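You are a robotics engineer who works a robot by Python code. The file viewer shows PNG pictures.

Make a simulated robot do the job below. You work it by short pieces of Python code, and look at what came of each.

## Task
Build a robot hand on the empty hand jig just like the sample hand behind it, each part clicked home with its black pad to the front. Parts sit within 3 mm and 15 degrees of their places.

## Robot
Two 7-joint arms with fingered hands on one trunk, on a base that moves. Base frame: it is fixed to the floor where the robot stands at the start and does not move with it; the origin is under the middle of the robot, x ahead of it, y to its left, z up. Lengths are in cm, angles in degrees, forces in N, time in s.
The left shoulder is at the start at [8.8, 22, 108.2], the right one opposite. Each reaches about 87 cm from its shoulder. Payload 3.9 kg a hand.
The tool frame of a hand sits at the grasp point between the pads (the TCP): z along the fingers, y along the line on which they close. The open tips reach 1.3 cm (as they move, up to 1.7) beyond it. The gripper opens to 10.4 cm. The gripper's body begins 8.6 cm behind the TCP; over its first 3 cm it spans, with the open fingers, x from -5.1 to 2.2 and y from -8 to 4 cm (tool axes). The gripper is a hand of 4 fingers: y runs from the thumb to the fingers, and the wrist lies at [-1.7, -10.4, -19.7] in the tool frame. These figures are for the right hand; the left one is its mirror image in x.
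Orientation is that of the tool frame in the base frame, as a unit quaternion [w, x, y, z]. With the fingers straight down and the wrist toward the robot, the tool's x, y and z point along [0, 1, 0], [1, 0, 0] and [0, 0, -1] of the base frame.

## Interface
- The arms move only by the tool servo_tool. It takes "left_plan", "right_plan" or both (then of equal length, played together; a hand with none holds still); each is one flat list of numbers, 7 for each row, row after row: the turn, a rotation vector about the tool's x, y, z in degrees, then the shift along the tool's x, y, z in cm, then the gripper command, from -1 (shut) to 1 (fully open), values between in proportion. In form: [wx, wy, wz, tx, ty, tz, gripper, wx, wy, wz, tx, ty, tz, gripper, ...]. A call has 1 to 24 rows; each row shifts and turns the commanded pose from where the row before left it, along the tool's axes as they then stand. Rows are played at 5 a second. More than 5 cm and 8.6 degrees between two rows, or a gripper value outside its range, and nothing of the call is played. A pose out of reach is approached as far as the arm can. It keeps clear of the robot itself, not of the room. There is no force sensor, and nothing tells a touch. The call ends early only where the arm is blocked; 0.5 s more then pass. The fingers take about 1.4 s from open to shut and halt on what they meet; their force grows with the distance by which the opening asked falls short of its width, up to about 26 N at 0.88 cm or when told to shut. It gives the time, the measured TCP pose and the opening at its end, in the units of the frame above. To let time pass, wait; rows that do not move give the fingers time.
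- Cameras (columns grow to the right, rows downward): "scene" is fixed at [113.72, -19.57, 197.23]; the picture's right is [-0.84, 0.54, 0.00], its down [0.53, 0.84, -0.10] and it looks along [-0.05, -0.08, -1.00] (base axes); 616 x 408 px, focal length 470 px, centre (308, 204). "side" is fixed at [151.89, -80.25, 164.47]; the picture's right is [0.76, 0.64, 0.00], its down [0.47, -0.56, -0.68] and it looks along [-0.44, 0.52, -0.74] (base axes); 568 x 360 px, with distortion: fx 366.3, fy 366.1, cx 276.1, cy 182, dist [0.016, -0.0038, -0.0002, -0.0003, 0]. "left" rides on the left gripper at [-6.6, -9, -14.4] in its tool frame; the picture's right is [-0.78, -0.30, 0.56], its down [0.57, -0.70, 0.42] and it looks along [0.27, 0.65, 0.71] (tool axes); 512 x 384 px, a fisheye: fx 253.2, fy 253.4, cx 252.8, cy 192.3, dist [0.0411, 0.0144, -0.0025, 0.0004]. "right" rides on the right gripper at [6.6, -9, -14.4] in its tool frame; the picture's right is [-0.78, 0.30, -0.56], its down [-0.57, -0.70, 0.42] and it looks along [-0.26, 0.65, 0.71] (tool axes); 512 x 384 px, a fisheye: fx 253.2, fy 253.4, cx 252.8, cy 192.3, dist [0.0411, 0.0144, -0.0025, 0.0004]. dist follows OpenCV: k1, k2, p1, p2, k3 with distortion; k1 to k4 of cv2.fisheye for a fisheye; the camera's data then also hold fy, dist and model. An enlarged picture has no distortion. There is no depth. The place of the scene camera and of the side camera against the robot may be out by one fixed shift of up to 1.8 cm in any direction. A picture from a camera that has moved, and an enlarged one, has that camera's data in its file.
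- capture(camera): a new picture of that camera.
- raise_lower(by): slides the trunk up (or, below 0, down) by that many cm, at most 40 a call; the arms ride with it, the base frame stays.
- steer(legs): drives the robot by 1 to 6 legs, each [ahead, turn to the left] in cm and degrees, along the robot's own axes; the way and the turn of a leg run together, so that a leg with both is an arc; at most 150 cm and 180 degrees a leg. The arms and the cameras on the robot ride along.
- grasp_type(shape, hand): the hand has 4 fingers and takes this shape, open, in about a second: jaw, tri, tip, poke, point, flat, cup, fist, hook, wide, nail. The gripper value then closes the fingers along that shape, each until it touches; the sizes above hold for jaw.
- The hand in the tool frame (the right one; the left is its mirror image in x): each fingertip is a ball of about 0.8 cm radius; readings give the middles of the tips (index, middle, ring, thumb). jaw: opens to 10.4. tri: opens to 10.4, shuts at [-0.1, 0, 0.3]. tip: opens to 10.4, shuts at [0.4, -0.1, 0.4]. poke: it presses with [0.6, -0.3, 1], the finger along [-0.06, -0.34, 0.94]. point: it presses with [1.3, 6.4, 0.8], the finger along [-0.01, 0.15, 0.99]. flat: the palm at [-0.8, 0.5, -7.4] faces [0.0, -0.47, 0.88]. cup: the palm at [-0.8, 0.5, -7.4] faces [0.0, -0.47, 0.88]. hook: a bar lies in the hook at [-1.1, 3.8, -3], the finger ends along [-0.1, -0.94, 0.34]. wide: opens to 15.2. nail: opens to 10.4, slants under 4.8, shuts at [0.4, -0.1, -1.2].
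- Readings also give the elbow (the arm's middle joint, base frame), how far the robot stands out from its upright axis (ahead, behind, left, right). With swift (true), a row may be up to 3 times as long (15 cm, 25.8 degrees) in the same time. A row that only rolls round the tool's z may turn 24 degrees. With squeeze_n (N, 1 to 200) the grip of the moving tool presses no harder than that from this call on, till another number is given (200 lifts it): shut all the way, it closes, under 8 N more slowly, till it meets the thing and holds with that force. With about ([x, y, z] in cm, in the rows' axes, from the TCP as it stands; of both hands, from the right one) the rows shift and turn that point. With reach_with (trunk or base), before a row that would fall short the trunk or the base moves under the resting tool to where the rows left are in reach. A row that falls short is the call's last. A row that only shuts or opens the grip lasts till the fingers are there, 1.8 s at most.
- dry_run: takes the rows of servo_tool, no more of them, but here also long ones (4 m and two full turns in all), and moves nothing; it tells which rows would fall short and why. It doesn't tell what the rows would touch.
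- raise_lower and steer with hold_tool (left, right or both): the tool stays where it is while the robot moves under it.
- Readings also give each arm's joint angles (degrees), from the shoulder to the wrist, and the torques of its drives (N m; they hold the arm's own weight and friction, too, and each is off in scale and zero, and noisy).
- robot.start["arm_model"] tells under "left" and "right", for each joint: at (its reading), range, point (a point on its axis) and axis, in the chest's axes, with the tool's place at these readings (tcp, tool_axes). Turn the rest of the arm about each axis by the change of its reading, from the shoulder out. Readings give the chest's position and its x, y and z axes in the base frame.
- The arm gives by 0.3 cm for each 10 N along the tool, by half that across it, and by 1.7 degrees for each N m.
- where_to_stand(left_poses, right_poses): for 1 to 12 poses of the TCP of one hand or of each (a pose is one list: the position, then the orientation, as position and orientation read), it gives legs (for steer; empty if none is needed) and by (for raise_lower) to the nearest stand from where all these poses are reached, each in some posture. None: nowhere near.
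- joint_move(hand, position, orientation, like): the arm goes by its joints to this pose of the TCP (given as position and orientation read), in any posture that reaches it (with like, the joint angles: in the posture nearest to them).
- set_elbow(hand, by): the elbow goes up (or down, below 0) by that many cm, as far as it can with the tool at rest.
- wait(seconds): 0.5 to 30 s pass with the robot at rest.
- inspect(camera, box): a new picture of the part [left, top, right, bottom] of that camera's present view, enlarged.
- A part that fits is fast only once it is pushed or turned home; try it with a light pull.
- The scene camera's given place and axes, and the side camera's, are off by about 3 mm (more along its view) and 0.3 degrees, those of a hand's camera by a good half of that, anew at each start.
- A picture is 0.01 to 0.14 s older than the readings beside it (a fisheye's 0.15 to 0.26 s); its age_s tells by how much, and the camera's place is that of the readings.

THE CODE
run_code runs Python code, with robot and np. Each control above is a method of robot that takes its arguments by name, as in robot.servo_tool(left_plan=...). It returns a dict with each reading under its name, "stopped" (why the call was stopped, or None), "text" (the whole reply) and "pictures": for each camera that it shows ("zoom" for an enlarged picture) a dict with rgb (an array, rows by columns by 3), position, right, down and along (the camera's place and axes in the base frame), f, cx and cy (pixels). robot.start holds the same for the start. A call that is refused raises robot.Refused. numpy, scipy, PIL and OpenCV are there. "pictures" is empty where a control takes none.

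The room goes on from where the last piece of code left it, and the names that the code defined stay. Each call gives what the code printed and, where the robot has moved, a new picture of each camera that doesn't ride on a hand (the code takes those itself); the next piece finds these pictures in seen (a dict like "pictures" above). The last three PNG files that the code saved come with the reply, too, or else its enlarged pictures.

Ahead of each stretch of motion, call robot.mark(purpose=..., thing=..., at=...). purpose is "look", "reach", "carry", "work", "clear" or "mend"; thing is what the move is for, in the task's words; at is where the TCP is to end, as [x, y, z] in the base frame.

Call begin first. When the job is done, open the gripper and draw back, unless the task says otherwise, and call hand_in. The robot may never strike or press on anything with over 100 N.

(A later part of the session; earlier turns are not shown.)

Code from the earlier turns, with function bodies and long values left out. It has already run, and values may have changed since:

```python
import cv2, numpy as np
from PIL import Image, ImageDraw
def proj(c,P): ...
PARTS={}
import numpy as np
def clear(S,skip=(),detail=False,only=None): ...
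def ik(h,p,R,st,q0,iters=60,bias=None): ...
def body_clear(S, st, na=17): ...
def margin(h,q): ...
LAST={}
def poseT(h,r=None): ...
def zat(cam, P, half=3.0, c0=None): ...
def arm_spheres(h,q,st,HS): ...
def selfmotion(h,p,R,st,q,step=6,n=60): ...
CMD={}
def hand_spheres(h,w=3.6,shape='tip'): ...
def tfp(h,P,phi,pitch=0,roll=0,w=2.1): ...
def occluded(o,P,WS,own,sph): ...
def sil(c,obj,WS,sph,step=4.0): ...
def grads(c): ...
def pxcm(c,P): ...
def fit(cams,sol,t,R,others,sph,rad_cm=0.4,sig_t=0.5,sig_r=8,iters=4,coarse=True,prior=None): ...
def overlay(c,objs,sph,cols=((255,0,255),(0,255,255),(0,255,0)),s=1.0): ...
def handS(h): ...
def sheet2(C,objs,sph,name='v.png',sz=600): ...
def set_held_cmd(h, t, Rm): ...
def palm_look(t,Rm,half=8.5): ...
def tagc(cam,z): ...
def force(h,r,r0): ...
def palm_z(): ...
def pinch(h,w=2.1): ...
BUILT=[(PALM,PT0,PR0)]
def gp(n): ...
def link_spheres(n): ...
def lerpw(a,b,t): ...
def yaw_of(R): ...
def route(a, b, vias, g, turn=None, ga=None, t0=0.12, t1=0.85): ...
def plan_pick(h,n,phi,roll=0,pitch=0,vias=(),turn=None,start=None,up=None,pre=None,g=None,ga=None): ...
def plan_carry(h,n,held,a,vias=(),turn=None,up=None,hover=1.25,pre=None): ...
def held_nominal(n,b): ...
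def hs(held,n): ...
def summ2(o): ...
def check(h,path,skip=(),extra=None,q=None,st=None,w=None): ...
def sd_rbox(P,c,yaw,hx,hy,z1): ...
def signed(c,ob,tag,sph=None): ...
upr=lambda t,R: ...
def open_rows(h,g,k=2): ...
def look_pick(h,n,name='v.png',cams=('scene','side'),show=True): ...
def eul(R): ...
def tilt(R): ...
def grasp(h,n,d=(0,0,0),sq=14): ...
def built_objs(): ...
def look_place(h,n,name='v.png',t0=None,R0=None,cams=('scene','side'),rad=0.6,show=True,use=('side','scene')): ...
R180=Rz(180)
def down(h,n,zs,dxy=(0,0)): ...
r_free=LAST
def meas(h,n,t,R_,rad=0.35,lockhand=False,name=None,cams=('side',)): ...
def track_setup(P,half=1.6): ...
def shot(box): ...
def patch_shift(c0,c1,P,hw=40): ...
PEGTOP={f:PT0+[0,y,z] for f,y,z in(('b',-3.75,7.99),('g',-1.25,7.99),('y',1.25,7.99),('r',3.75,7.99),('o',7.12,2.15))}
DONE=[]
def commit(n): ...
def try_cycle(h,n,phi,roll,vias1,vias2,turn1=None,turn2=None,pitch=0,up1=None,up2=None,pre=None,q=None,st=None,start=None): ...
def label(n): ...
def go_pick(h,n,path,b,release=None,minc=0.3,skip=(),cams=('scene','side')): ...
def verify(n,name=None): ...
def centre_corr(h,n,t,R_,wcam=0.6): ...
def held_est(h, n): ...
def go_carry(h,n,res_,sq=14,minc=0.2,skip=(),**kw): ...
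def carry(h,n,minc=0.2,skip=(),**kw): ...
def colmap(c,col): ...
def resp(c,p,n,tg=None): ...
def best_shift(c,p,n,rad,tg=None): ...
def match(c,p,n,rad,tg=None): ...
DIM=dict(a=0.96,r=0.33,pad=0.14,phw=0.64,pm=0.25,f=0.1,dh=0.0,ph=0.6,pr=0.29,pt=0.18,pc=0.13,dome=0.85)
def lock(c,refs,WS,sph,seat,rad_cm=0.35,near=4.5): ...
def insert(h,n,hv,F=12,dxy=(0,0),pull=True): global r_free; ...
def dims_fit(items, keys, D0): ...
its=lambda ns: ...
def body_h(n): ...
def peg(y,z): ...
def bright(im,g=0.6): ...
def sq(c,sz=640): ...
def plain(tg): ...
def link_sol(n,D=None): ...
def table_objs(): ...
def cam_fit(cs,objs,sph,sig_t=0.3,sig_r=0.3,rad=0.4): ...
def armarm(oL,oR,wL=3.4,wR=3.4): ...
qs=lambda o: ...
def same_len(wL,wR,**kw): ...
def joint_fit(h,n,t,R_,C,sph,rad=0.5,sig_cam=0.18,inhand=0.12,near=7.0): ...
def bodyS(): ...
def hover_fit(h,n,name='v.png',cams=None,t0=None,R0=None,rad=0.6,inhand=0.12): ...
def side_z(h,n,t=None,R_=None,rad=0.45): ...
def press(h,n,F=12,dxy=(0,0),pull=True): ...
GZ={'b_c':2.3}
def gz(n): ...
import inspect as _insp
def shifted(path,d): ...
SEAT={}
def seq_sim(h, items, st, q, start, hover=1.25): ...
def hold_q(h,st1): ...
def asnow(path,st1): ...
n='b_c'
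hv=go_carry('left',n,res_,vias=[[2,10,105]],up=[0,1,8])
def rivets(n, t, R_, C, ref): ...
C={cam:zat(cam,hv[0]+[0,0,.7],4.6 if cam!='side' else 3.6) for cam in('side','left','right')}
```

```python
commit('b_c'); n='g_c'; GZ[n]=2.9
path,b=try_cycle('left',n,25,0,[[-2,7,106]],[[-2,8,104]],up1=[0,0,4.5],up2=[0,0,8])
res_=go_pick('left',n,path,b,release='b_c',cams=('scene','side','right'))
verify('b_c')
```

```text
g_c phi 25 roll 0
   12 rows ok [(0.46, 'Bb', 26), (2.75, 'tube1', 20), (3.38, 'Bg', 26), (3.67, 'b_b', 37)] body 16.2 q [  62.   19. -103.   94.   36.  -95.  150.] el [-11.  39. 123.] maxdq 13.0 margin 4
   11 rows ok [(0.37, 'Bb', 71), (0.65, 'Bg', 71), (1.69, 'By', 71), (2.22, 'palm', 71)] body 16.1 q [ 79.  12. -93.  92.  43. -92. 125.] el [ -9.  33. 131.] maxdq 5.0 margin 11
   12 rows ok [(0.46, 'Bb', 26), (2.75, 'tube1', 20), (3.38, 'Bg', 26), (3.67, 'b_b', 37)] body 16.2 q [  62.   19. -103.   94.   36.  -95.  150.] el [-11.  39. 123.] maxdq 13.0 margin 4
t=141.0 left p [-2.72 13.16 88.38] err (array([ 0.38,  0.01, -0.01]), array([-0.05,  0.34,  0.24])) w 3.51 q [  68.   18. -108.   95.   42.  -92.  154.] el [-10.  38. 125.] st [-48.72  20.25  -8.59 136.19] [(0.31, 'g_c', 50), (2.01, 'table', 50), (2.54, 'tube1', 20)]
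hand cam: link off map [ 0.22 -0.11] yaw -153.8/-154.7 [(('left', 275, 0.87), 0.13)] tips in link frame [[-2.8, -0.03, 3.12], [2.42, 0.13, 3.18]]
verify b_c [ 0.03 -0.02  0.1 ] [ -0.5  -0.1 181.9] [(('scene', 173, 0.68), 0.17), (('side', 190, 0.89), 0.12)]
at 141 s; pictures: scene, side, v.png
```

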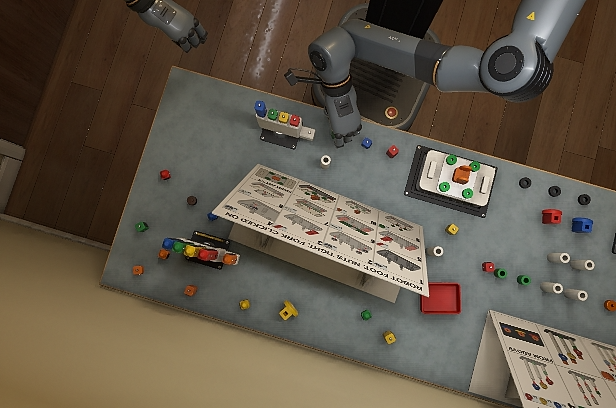

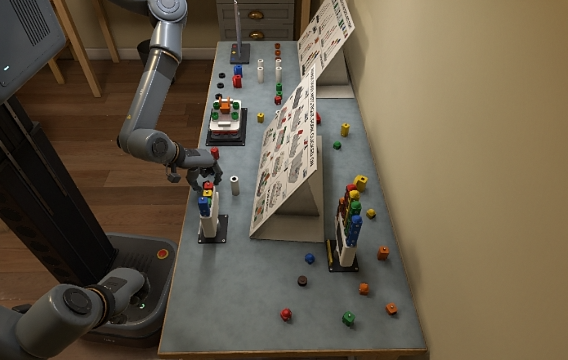

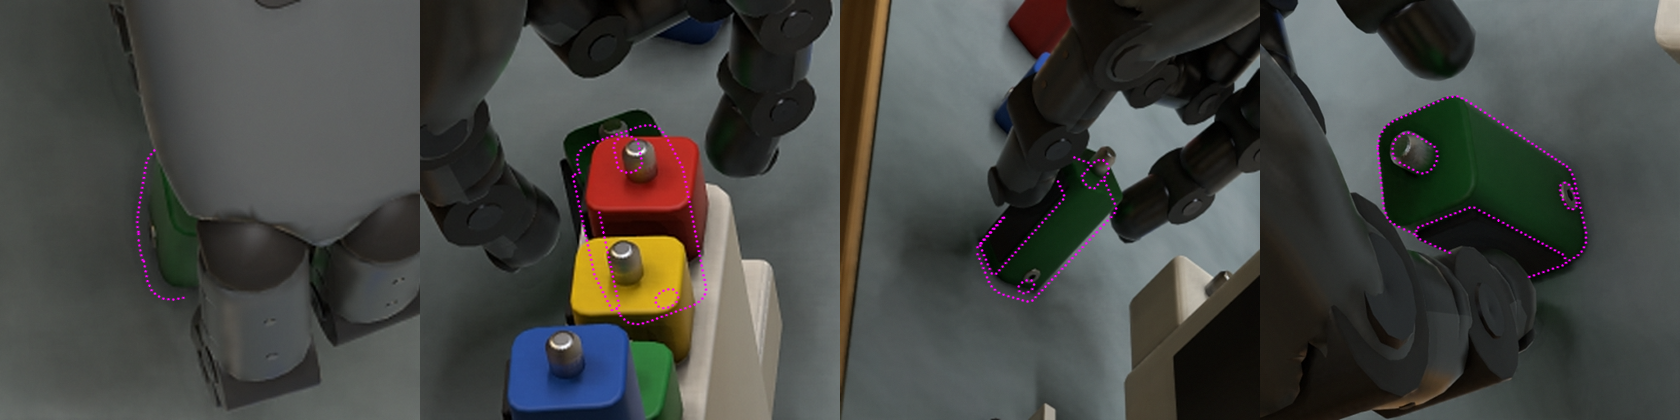

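```python
def centre_corr(h,n,t,R_,w=0.75):
    P=PARTS[n]; pt,Rt=poseT(h); mid,K=pinch(h); m=pt+Rt@mid; want=gp(n)+np.r_[t[:2]-P['xy'],0]; d=(want-m)*w; d[2]=np.clip(d[2],-0.15,0.1)*0.7
    return np.where(np.abs(d)>0.06,d,0)
print(centre_corr('left',n,*res_))
hv=go_carry('left',n,res_,vias=[[-2,8,104.5]],up=[0,0,9])
```

```text
[-0.12 -0.09  0.  ]
closed w 1.88 tips [[-0.81, 1.37, 0.42], [0.22, -1.68, 0.15]] link [-2.83 12.87 85.22] [  0.3  -0.8 198.5] [(('left', 198, 0.84), 0.08)] tips in link frame [[-1.43, 0.13, 2.65], [1.79, 0.18, 2.84]]
   11 rows ok [(0.37, 'Bb', 71), (0.65, 'Bg', 71), (1.69, 'By', 71), (2.22, 'palm', 71)] body 16.0 q [ 84.  12. -97.  92.  49. -89. 130.] el [ -9.  32. 133.] maxdq 6.0 margin 15
t=145.7 left p [ -0.03  -0.87 102.78] err (array([ 0.25,  0.1 , -0.01]), array([-0.23,  0.11,  0.32])) w 1.65 q [ 84.  12. -98.  92.  49. -88. 130.] el [ -9.  32. 133.] st [-48.72  20.2   -8.58 136.16] [(0.86, 'Bb', 50), (3.07, 'Bg', 50), (3.8, 'By', 50)]
tips [-0.81, 1.37, 0.42] [0.11, -1.68, 0.26]
link - seat [ 0.04 -0.01  1.48] by cmd [-0.   0.   1.4] cam shift {'left': array([-0.11,  0.29,  0.09]), 'right': array([ 0.1 ,  0.41, -0.11])} tilt x,y / yaw [ -0.    0.9 177.2] 
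   [('si-l', 100, 0.69, 0.2), ('le-l', 105, 0.91, 0.19), ('le-r', 301, 0.9, 0.19), ('ri-l', 112, 0.96, 0.1), ('ri-r', 600, 0.91, 0.23)] tips in link [[-1.53, -0.15, 2.65], [1.66, -0.13, 2.72]]
at 146 s; pictures: scene, side, v.png
```

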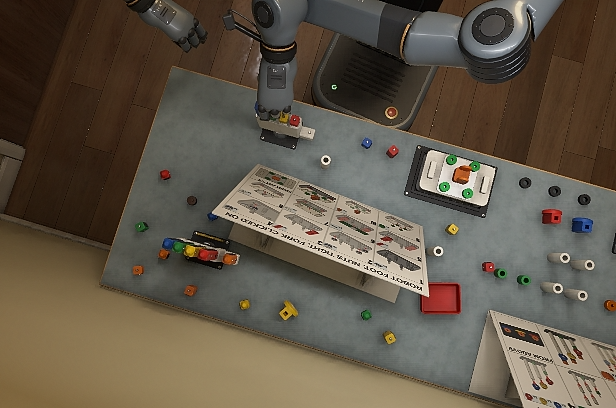

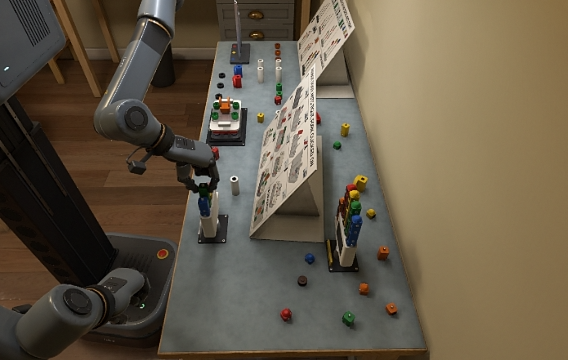

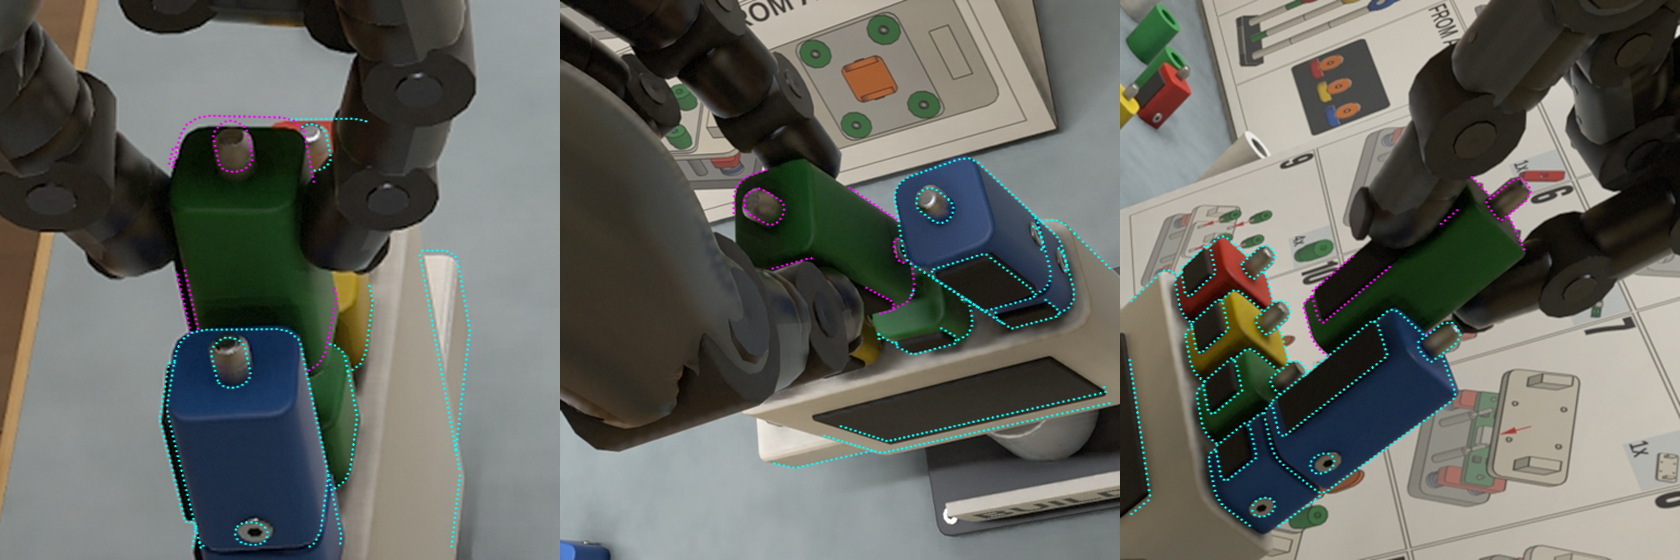

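```python
def press(h,n,F=12,dxy=(0,0),pull=True,dp=0.15):
    f=n[0]; zp=-F/17.0
    r=down(h,n,list(np.linspace(0.0,zp,max(3,int(-zp/0.3)+2))),dxy); fz=force(h,r,r_free); lag=poseT(h)[0]-CMD[h][0]; print('pressed: force',fz,'lag',lag.round(2),'tips',r[h+'_fingertips'][0],r[h+'_fingertips'][3])
    t,R_,info,cs=side_z(h,n); sph=bodyS(); sol=link_sol(n); print('   side: link - seat',(t-PEGTOP[f]).round(2),tilt(R_),info)
    if (t-PEGTOP[f])[2]>0.25 or fz[2]>-6:
        sheet2({'side':cs},[[(sol,t,R_)],BUILT],sph,'w.png',sz=480); print('NOT DOWN OR TOO LIGHT'); return False
    if not pull: return True
    zn=zp+(0.5*(-fz[2]/17.0)+0.5*(lag[2]+0.05))
    r=down(h,n,[(zp+zn)/2,zn,zn+dp],dxy); fz2=force(h,r,r_free)
    t2,R2,info,cs2=side_z(h,n,t,R_,0.3)
    print('pulled at %.2f: force'%(zn+dp),fz2,'lag',(poseT(h)[0]-CMD[h][0]).round(2),'link moved',(t2-t).round(2),tilt(R2))
    for c in(cs,cs2): c['rgb']=bright(c['rgb'],.72)
    sheet2({'a':cs,'b':cs2},[[(sol,t,R_)]],sph,'w.png',sz=360)
    ok=abs((t2-t)[2])<0.06 and fz2[2]>1.5
    print('CLICKED' if ok else 'UNSURE'); return ok
ok=insert('left',n,(hv[0]+[0.02,-0.05,-0.07],hv[1]))
```

```text
on peg: force [-0.5 -0.3  0.2] lag [ 0.26 -0.07  0.02]
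pressed: force [  0.4  -1.4 -12.4] lag [ 0.27 -0.01  0.6 ] tips [-0.81, 1.37, 0.42] [0.06, -1.72, 0.25]
   side: link - seat [ 0.07 -0.   -0.11] [ -1.    0.  179.9] [(('side', 82, 0.83), 0.16)]
pulled at 0.14: force [-0.3 -1.5  2.4] lag [ 0.23  0.06 -0.02] link moved [-0.    0.    0.01] [ -0.8   0.  179.9]
CLICKED
at 149 s; pictures: scene, side, w.png
```

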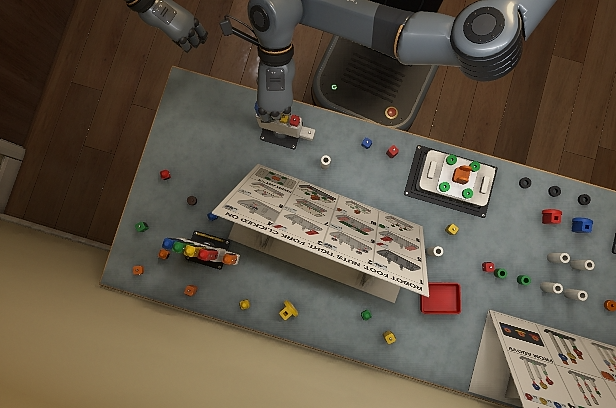

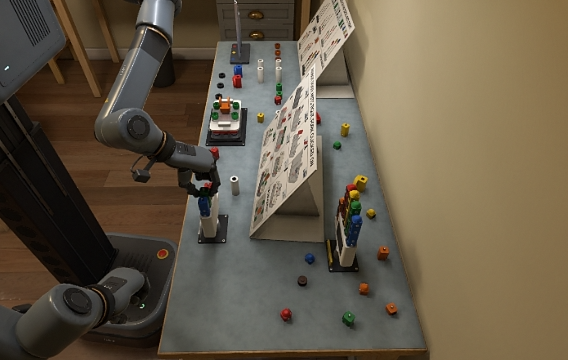

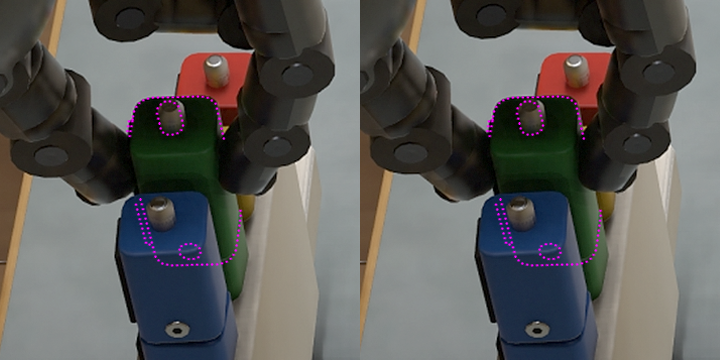

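```python
commit('g_c'); n='r_b'; GZ[n]=2.8
path,b=try_cycle('left',n,-123,3,[[-2,14,105]],[[-2,15,104]],up1=[0,0,4.5],up2=[0,0,8])
res_=go_pick('left',n,path,b,release='g_c',cams=('scene','side','right'))
verify('g_c'); verify('b_c')
```

```text
r_b phi -123 roll 3
   23 rows ok [(0.6, 'Bg', 26), (1.14, 'Bb', 50), (1.61, 'foot', 44), (2.02, 'b_b', 23)] body 18.1 q [  78.   53. -133.   90.    7.   28.   40.] el [-11.  53. 135.] maxdq 9.0 margin 12
   22 rows ok [(0.65, 'Br', 71), (1.68, 'By', 71), (1.8, 'foot', 44), (2.2, 'palm', 71)] body 17.5 q [ 80.  20. -96. 101.  45. -93. 126.] el [ -8.  36. 132.] maxdq 9.0 margin 9
   23 rows ok [(0.6, 'Bg', 26), (1.14, 'Bb', 50), (1.61, 'foot', 44), (2.02, 'b_b', 23)] body 18.1 q [  78.   53. -133.   90.    7.   28.   40.] el [-11.  53. 135.] maxdq 9.0 margin 12
t=155.8 left p [-1.64 26.89 88.18] err (array([ 0.2 , -0.04, -0.13]), array([-0.34,  0.28,  0.05])) w 3.49 q [  77.   53. -131.   88.    5.   29.   41.] el [-11.  54. 135.] st [-48.76  20.34  -8.59 136.27] [(0.34, 'r_b', 26), (1.5, 'foot', 44), (1.77, 'table', 50)]
hand cam: link off map [0.11 0.06] yaw 56.9/57.2 [(('left', 279, 0.75), 0.13)] tips in link frame [[-2.5, -0.16, 2.83], [2.52, 0.1, 2.85]]
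verify g_c [ 0.07  0.03 -0.02] [ -1.2  -0.1 183.2] [(('scene', 171, 0.81), 0.18), (('side', 144, 0.85), 0.21)]
verify b_c [0.05 0.01 0.11] [ -0.7  -0.5 181.9] [(('scene', 162, 0.78), 0.2), (('side', 190, 0.93), 0.12)]
at 156 s; pictures: scene, side, v.png
```

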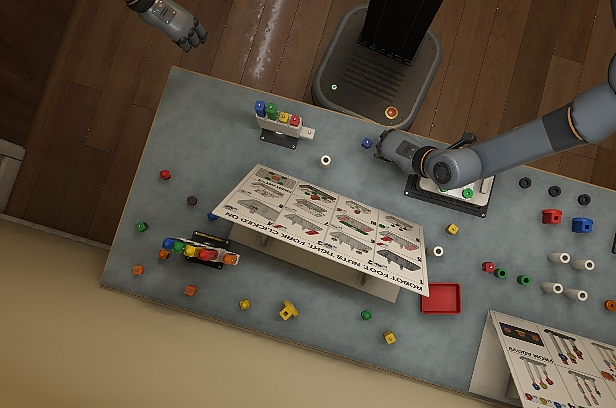

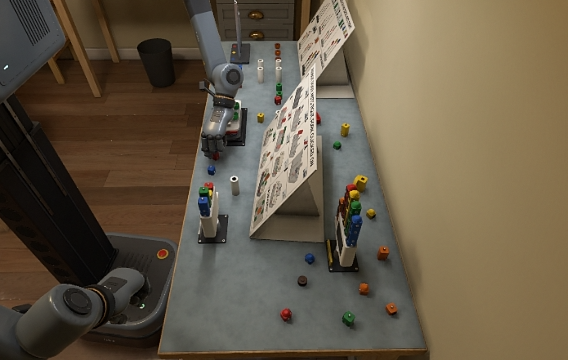

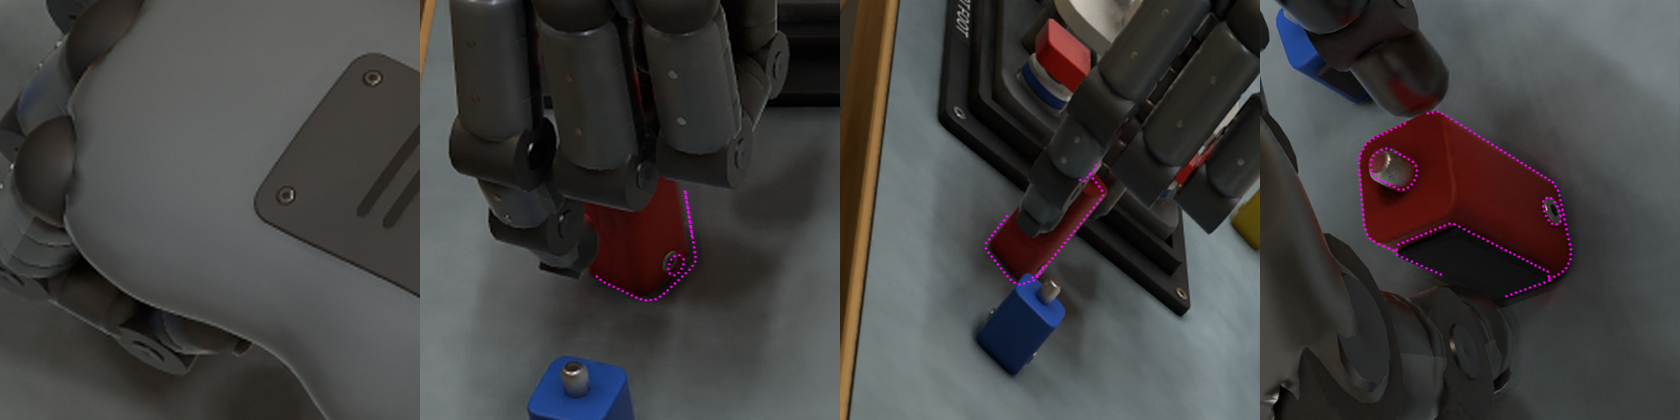

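```python
print(centre_corr('left',n,*res_))
hv=go_carry('left',n,res_,vias=[[-2,15,104]],up=[0,0,8])
```

```text
[-0.06  0.08  0.07]
closed w 1.81 tips [[-0.83, 1.35, 0.41], [0.15, -1.68, 0.19]] link [-1.88 27.24 85.14] [-1.1 -0.8 51.1] [(('left', 205, 0.83), 0.11)] tips in link frame [[-1.68, -0.19, 2.84], [1.51, -0.14, 2.88]]
   22 rows ok [(0.65, 'Br', 71), (1.68, 'By', 71), (1.75, 'foot', 44), (2.2, 'palm', 71)] body 17.5 q [ 81.  20. -97. 101.  45. -93. 128.] el [ -8.  36. 133.] maxdq 9.0 margin 11
t=162.6 left p [  0.31   4.3  102.89] err (array([ 0.33, -0.09, -0.05]), array([ 0.06,  0.16, -0.19])) w 1.68 q [  86.   20. -100.  101.   49.  -89.  130.] el [ -8.  35. 135.] st [-48.79  20.27  -8.58 136.02] [(2.84, 'Br', 50), (3.14, 'Bg', 49), (3.56, 'By', 50)]
tips [-0.84, 1.39, 0.47] [0.04, -1.69, 0.35]
link - seat [ 0.41 -0.01  1.53] by cmd [ 0.  -0.   1.4] cam shift {'left': array([-0.15,  0.02,  0.07]), 'right': array([-0.01,  0.2 , -0.03])} tilt x,y / yaw [ -0.1   0.3 178.8] 
   [('si-l', 137, 0.98, 0.17), ('le-l', 132, 0.95, 0.2), ('le-r', 407, 0.92, 0.19), ('ri-l', 149, 0.97, 0.14), ('ri-r', 452, 0.96, 0.19)] tips in link [[-1.48, -0.02, 2.63], [1.72, -0.08, 2.66]]
at 163 s; pictures: scene, side, v.png
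```

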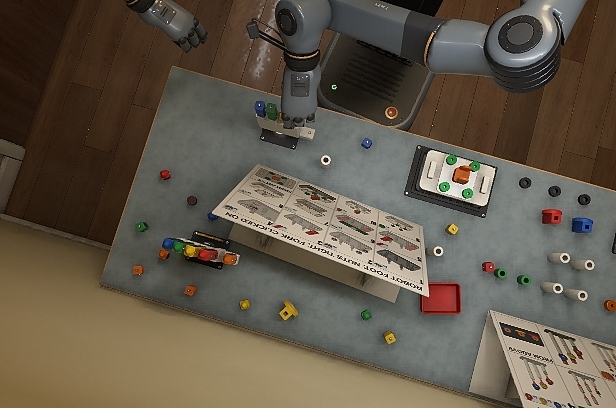

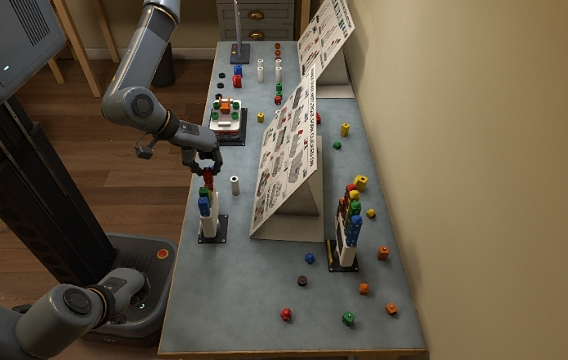

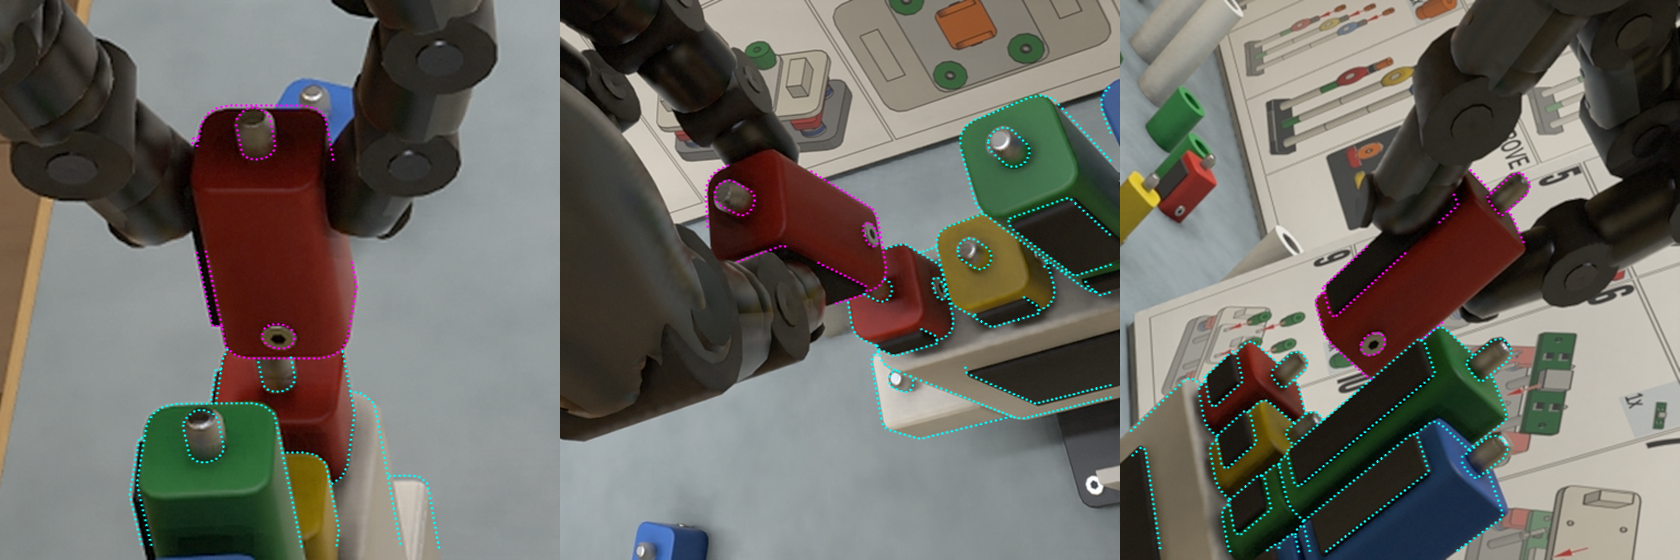

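```python
ok=insert('left',n,hv)
```

```text
on peg: force [-0.8  0.5  0.6] lag [ 0.25 -0.05 -0.03]
pressed: force [  0.2  -1.4 -13. ] lag [ 0.21 -0.09  0.6 ] tips [-0.84, 1.39, 0.47] [-0.03, -1.73, 0.22]
   side: link - seat [ 0.02  0.   -0.05] [ -0.8   0.  179.1] [(('side', 128, 0.75), 0.22)]
pulled at 0.15: force [-0.8  0.2  1.9] lag [ 0.16 -0.03 -0.21] link moved [-0.   -0.    0.01] [ -0.8   0.  179.2]
CLICKED
at 166 s; pictures: scene, side, w.png
```

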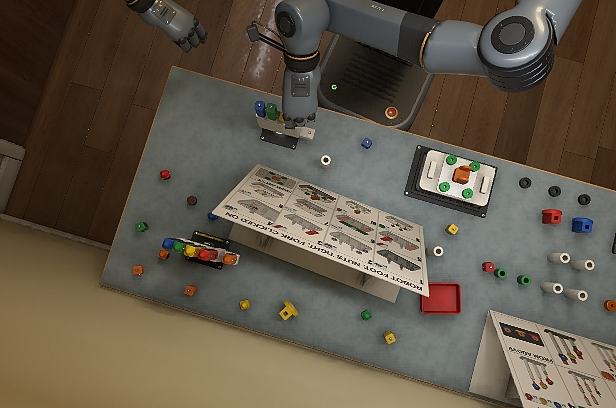

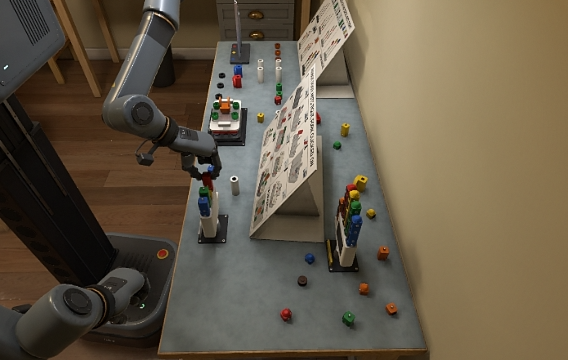

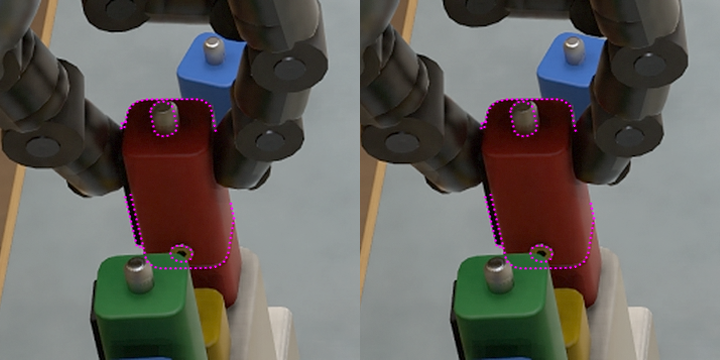

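```python
commit('r_b'); n='b_b'; GZ[n]=1.3
path,b=try_cycle('left',n,-107,3,[[-2,13,105]],[[-2,10,107.5],[-0.3,0,108]],up1=[0,0,4.5],up2=[0,0,9])
res_=go_pick('left',n,path,b,release='r_b',cams=('scene','side','right'))
verify('r_b')
```

```text
b_b phi -107 roll 3
   20 rows ok [(0.54, 'Br', 26), (1.16, 'fork', 15), (3.4, 'Bg', 49), (3.76, 'By', 50)] body 17.0 q [  66.   51. -117.   90.   -8.   12.   63.] el [-12.  54. 130.] maxdq 9.0 margin 16
   20 rows ok [(0.65, 'Bb', 71), (1.15, 'Bg', 71), (1.95, 'fork', 15), (3.35, 'Br', 71)] body 19.0 q [ 102.    4. -107.   87.   68.  -79.  131.] el [-11.  26. 141.] maxdq 8.0 margin 18
   20 rows ok [(0.54, 'Br', 26), (1.16, 'fork', 15), (3.4, 'Bg', 49), (3.76, 'By', 50)] body 17.0 q [  66.   51. -117.   90.   -8.   12.   63.] el [-12.  54. 130.] maxdq 9.0 margin 16
t=171.8 left p [-2.19 20.59 86.7 ] err (array([ 0.15, -0.07, -0.11]), array([0.06, 0.3 , 0.42])) w 3.42 q [  67.   51. -118.   91.   -5.   12.   61.] el [-11.  54. 131.] st [-48.61  20.23  -8.59 136.2 ] [(0.36, 'table', 50), (0.43, 'b_b', 26), (1.29, 'fork', 15)]
hand cam: link off map [0.18 0.18] yaw 72.1/72.6 [(('left', 215, 0.83), 0.11)] tips in link frame [[-2.81, -0.1, 1.35], [2.31, 0.14, 1.38]]
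verify r_b [ 0.04  0.05 -0.02] [ -1.   -0.3 180.2] [(('scene', 164, 0.84), 0.19), (('side', 190, 0.74), 0.19)]
at 172 s; pictures: scene, side, v.png
```

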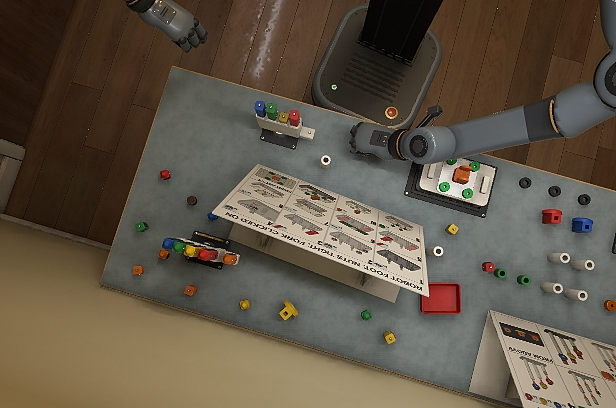

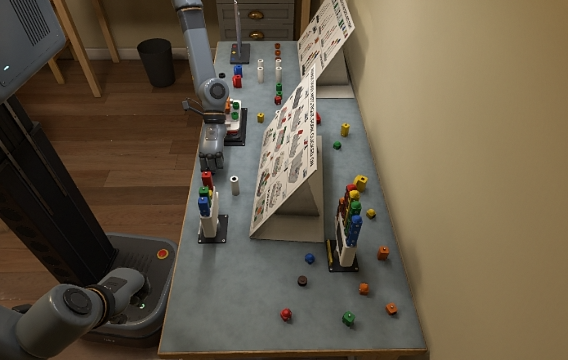

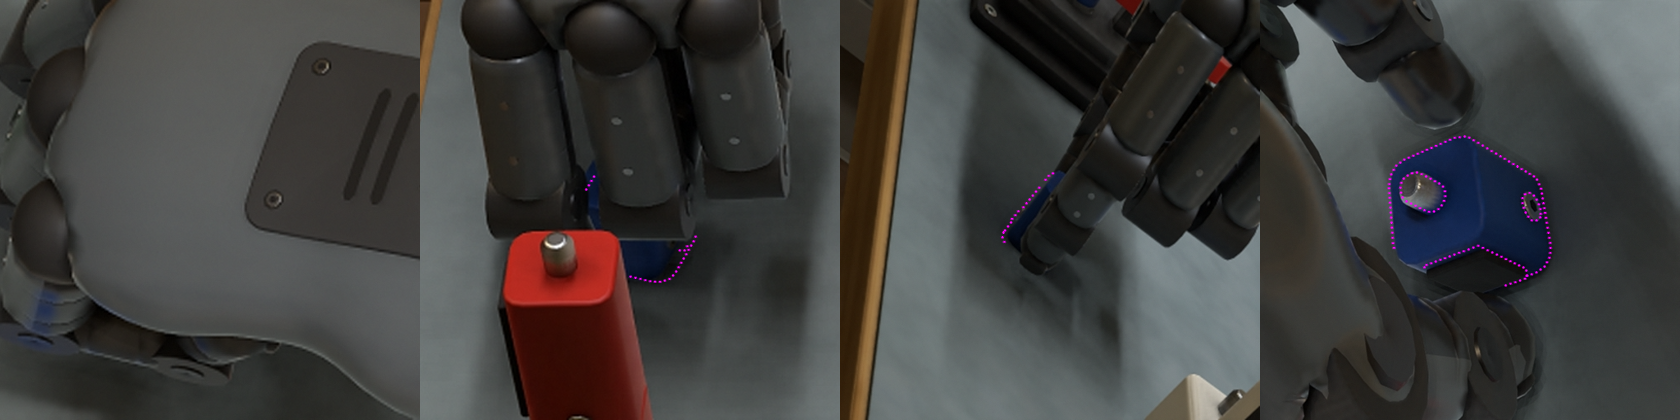

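```python
print(centre_corr('left',n,*res_))
hv=go_carry('left',n,res_,vias=[[-2,10,107.5],[-0.3,0,108]],up=[0,0,9])
```

```text
[0.   0.19 0.  ]
closed w 1.83 tips [[-0.78, 1.3, 0.42], [0.26, -1.77, 0.25]] link [-2.38 20.94 85.17] [-0.9 -0.5 66.5] [(('left', 167, 0.86), 0.11)] tips in link frame [[-1.52, -0.04, 1.18], [1.72, 0.01, 1.22]]
   21 rows ok [(0.65, 'Bb', 71), (1.15, 'Bg', 71), (1.98, 'fork', 15), (3.44, 'Br', 71)] body 18.7 q [  99.    5. -105.   87.   65.  -82.  132.] el [-11.  27. 139.] maxdq 8.0 margin 17
t=178.5 left p [  0.32  -3.45 104.46] err (array([ 0.42, -0.14, -0.17]), array([-0.16, -0.09, -0.02])) w 1.79 q [ 101.    5. -106.   86.   67.  -80.  132.] el [-11.  26. 140.] st [-48.61  20.2   -8.58 136.21] [(1.38, 'Bb', 50), (1.79, 'Bg', 50), (5.82, 'Br', 37)]
tips [-0.78, 1.3, 0.42] [0.06, -1.77, 0.29]
link - seat [ 0.34 -0.29  1.51] by cmd [-0.   0.   1.4] cam shift {'left': array([-0.08,  0.03,  0.19]), 'right': array([-0.04,  0.16, -0.14])} tilt x,y / yaw [  0.5   1.1 179.3] 
   [('si-l', 112, 0.75, 0.29), ('le-l', 109, 0.95, 0.17), ('le-r', 209, 0.97, 0.15), ('ri-l', 93, 0.97, 0.18), ('ri-r', 442, 0.86, 0.22)] tips in link [[-1.52, -0.08, 1.1], [1.66, -0.1, 1.1]]
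at 178 s; pictures: scene, side, v.png
```

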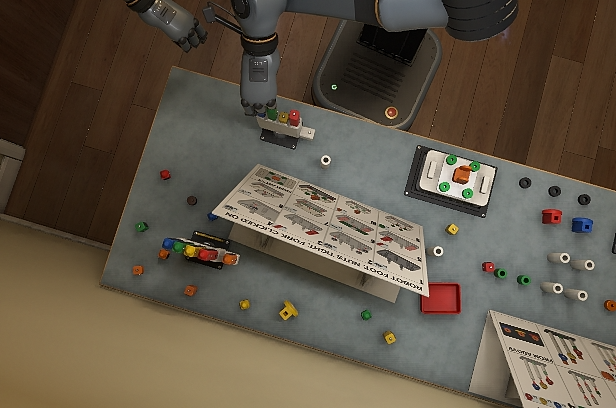

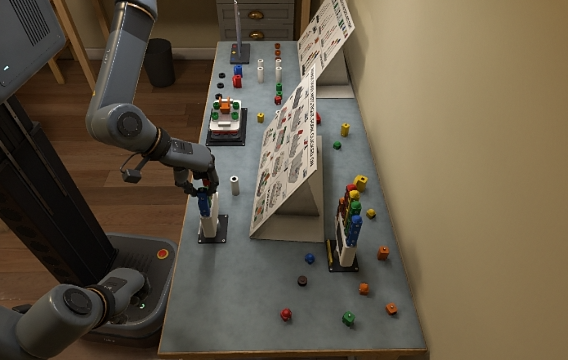

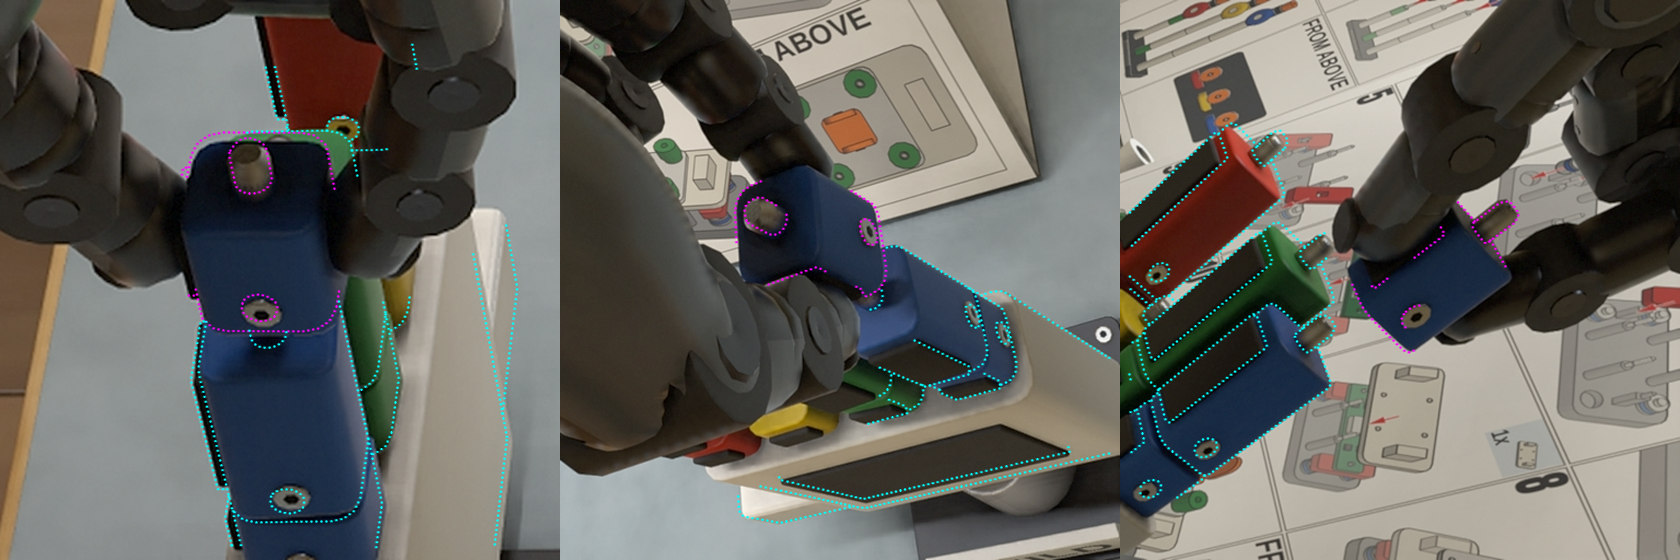

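```python
C={cam:zat(cam,hv[0]+[0,0,-1],4.8 if cam!='side' else 4) for cam in('side','left','right')}
x=rivets(n,hv[0],hv[1],C,BUILT[DONE.index('b_c')+1][1:])
```

```text
side link [0.03 0.08] ref [ 0.06 -0.06] view [-0.19  0.63 -0.75]
left link [ 0.27 -0.14] ref [ 0.08 -0.11] view [ 0.42  0.43 -0.8 ]
right link [ 0.23 -0.01] ref [0.22 0.08] view [ 0.62  0.77 -0.15]
shift [-0.07 -0.17  0.04] res [ 0.06  0.03  0.06 -0.03 -0.03 -0.12] sv [1.76 1.65 0.9 ]
at 178 s; pictures: w.png
```

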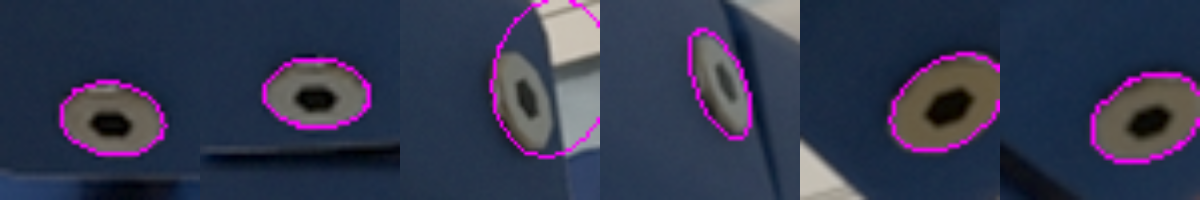

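```python
ok=insert('left',n,(hv[0]+[-0.02,-0.06,-0.08],hv[1]),dxy=(0.03,0))
```

```text
on peg: force [ 0.  -0.7 -0.5] lag [ 0.3   0.05 -0.04]
pressed: force [  0.2  -0.3 -11.8] lag [ 0.32 -0.22  0.51] tips [-0.78, 1.3, 0.42] [-0.04, -1.64, 0.19]
   side: link - seat [ 0.02  0.   -0.07] [ -0.7   0.  178.9] [(('side', 124, 0.85), 0.2)]
pulled at 0.07: force [0.3 1.8 1.4] lag [ 0.34 -0.16 -0.17] link moved [0.04 0.   0.09] [ -1.    0.  178.2]
UNSURE
at 182 s; pictures: scene, side, w.png
```

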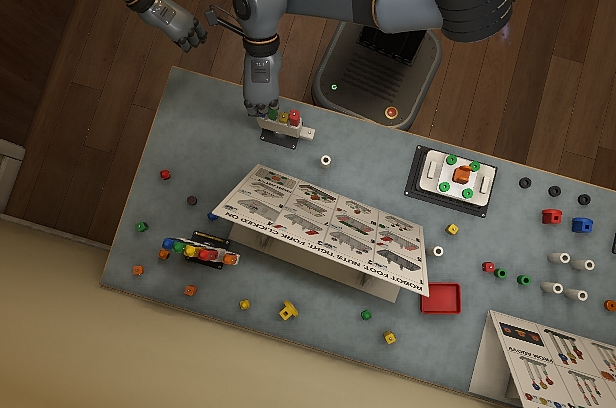

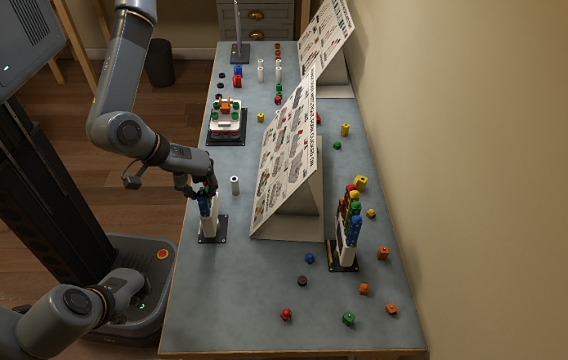

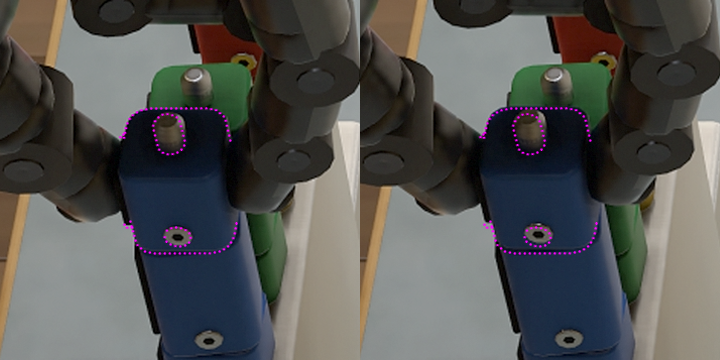

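```python
def joints_pic(cams=('side','right'),P=None,half=3.2): return {k:zat(k,P,half) for k in cams}
def rel(n,m,c):
    # side view: height of link n against link m
    o=[]
    for k in(n,m):
        t0=SEAT[k] if k in SEAT else BUILT[DONE.index(k)+1][1]
        fixy=lambda a,b:np.r_[(a[1]-t0[1])/0.002,b[1,2]/0.002]
        others=[B for B in BUILT if np.linalg.norm(B[1]-t0)>0.1]+([(link_sol(n),SEAT[n],R180)] if k!=n and n not in DONE else [])
        t,R_,info=fit([c],link_sol(k),t0+[0,0,.03],R180,others,bodyS(),rad_cm=0.3,prior=fixy); o.append(t-t0)
    return np.round(o,2).tolist()
P=PEGTOP['b']+[0,0,-1]; A=joints_pic(P=P,half=4.2); print(rel('b_b','b_c',A['side']))
r=down('left',n,[0.15,0.22],(0.03,0)); print(force('left',r,r_free),(poseT('left')[0]-CMD['left'][0]).round(2))
B_=joints_pic(P=P,half=4.2); print(rel('b_b','b_c',B_['side']))
def sqr(c,s=480): im=bright(c['rgb'],.65); H,W=im.shape[:2]; return cv2.resize(im[:,(W-H)//2:(W-H)//2+H],(s,s),interpolation=cv2.INTER_CUBIC)
Image.fromarray(np.hstack([sqr(A['side']),sqr(B_['side']),sqr(A['right']),sqr(B_['right'])])).save('w.png')
```

```text
[[0.06, 0.0, 0.01], [0.04, 0.0, 0.06]]
[-0.1  0.1  4.4] [ 0.35 -0.18 -0.28]
[[0.03, 0.0, -0.02], [0.04, 0.0, 0.06]]
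at 183 s; pictures: scene, side, w.png
```

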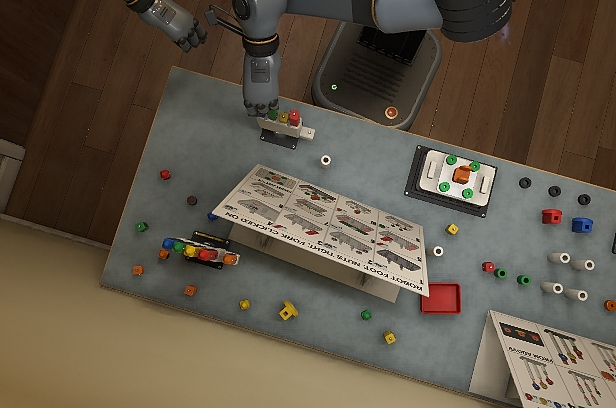

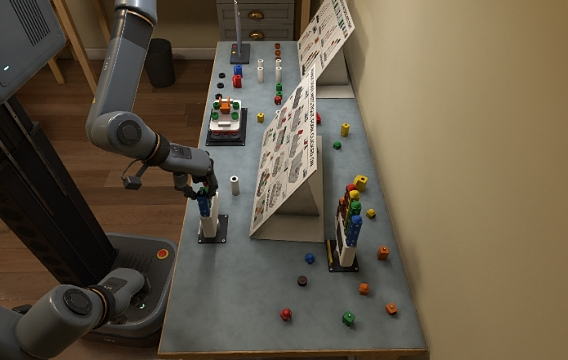

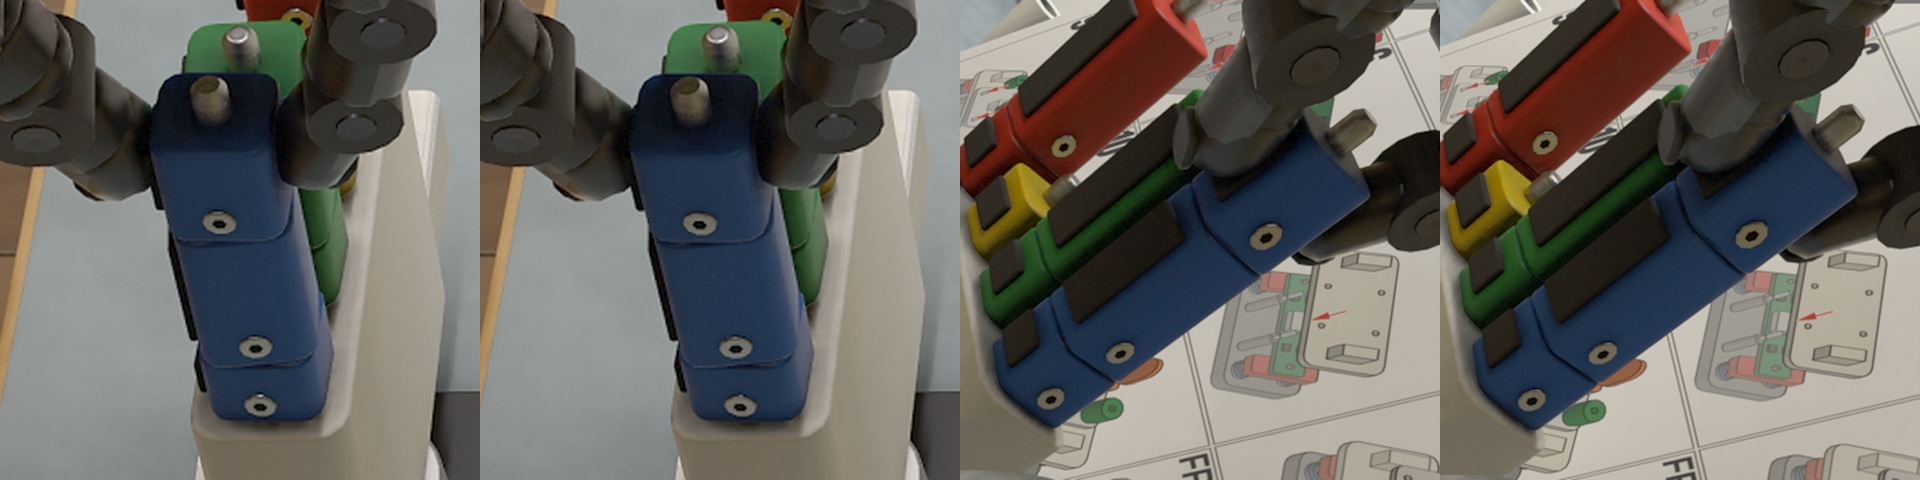

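```python
commit('b_b')
GZ['y_c']=3.2; GZ['y_d']=1.8; GZ['r_d']=1.5; GZ['g_a']=1.6
def place_pose(h,n,phi,roll,seat=None):
    b=tfp(h,gp(n),phi,0,roll); hd=held_nominal(n,b); R=R180@hd[1].T; return b,((SEAT[n] if seat is None else seat)-R@hd[0],R)
def best_post(h,p,R,st,skip,q0s,w=3.5):
    HS=hand_spheres(h,w); best=None
    for q0 in q0s:
        q,ok=ik(h,p,R,st,q0,100)
        if not ok: continue
        for qq in selfmotion(h,p,R,st,q,step=9,n=25):
            S,_,_,P=arm_spheres(h,qq,st,HS); c=clear(np.vstack([S[:17],S[-10:-2]]),skip=skip+('table',),detail=True)[0]; m=margin(h,qq)
            if qq[1]<-8 or qq[3]<18: continue
            sc=min(c[0]*5,m,body_clear(S,st)*2)
            if best is None or sc>best[0]: best=(round(sc,1),qq.round(),c,round(m))
    return best
import time
Q0=[np.array(x,float) for x in([82,44,-112,66,153,-21,-50],[70,50,-110,60,-20,30,110],[80,40,-110,60,30,-30,100])]
t0=time.time()
for st in ([-41,17.6,-30,136],[-41,17.6,-30,128],[-42,24,-30,130],[-38,19,-20,132],[-35,18,-15,132],[-36,18,-20,142]):
    st=np.array(st,float); print('==',st)
    for roll in(0,-15):
        b,pl=place_pose('left','y_c',-48,roll)
        print('  roll',roll,'pick',best_post('left',*b,st,('y_c',),Q0),'\n       place',best_post('left',*pl,st,('y_c',),[np.array(LAST['left_joint angles'])]))
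print(time.time()-t0)
```

```text
== [-41.   17.6 -30.  136. ]
  roll 0 pick (4.8, array([  35.,   35.,   61.,   20., -152.,   52.,  103.]), (0.96, 'card', 23), 12) 
       place (np.float64(14.5), array([  81.,   42., -106.,  129.,   48.,  -98.,  155.]), (7.45, 'Bb', 17), 15)
  roll -15 pick None 
       place (np.float64(13.2), array([   4.,   20.,  -53.,  124.,  -23., -102.,   98.]), (7.99, 'Br', 17), 13)
== [-41.   17.6 -30.  128. ]
  roll 0 pick (4.8, array([  29.,   33.,   50.,   44., -147.,   66.,  118.]), (0.96, 'card', 23), 17) 
       place (np.float64(7.4), array([  81.,   48.,  -93.,  136.,   55., -108.,  149.]), (7.45, 'Bb', 17), 7)
  roll -15 pick (14.1, array([ 45.,  59., -43.,  27., 116., -56., -44.]), (2.81, 'card', 11), 25) 
       place None
== [-42.  24. -30. 130.]
  roll 0 pick (4.8, array([  32.,   28.,   48.,   42., -152.,   61.,  121.]), (0.96, 'card', 23), 12) 
       place (np.float64(19.6), array([  96.,   36., -104.,  122.,   65.,  -94.,  152.]), (7.45, 'Bb', 17), 20)
  roll -15 pick None 
       place (np.float64(14.5), array([  72.,   44.,  -90.,  129.,   38., -100.,  152.]), (7.99, 'Br', 17), 15)
== [-38.  19. -20. 132.]
  roll 0 pick (4.8, array([  35.,   21.,   48.,   42., -155.,   62.,  115.]), (0.96, 'card', 23), 9) 
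       place (np.float64(16.2), array([  96.,   27., -105.,  126.,   61.,  -95.,  156.]), (7.45, 'Bb', 17), 16)
  roll -15 pick None 
       place (np.float64(12.1), array([  72.,   36.,  -96.,  132.,   32., -101.,  153.]), (7.99, 'Br', 17), 12)
== [-35.  18. -15. 132.]
  roll 0 pick (4.8, array([  34.,   15.,   43.,   49., -155.,   64.,  117.]), (0.96, 'card', 23), 9) 
       place (np.float64(14.1), array([  97.,   20., -103.,  126.,   61.,  -97.,  157.]), (7.45, 'Bb', 17), 15)
  roll -15 pick (18.0, array([ 47.,  48., -46.,  42., 104., -49., -33.]), (3.6, 'card', 23), 40) 
       place (np.float64(11.6), array([  75.,   30.,  -99.,  132.,   34., -102.,  156.]), (7.99, 'Br', 17), 12)
== [-36.  18. -20. 142.]
  roll 0 pick (4.8, array([ 44.,  43., -98.,  20.,   7.,  28.,  90.]), (0.96, 'card', 23), 18) 
       place (np.float64(15.6), array([  77.,   21., -109.,  117.,   44.,  -98.,  156.]), (7.45, 'Bb', 17), 16)
  roll -15 pick None 
       place (np.float64(17.0), array([  55.,   31., -101.,  121.,   14.,  -98.,  151.]), (7.99, 'Br', 17), 17)
5.5099036693573
at 183 s; pictures: none, as the robot has not moved
```

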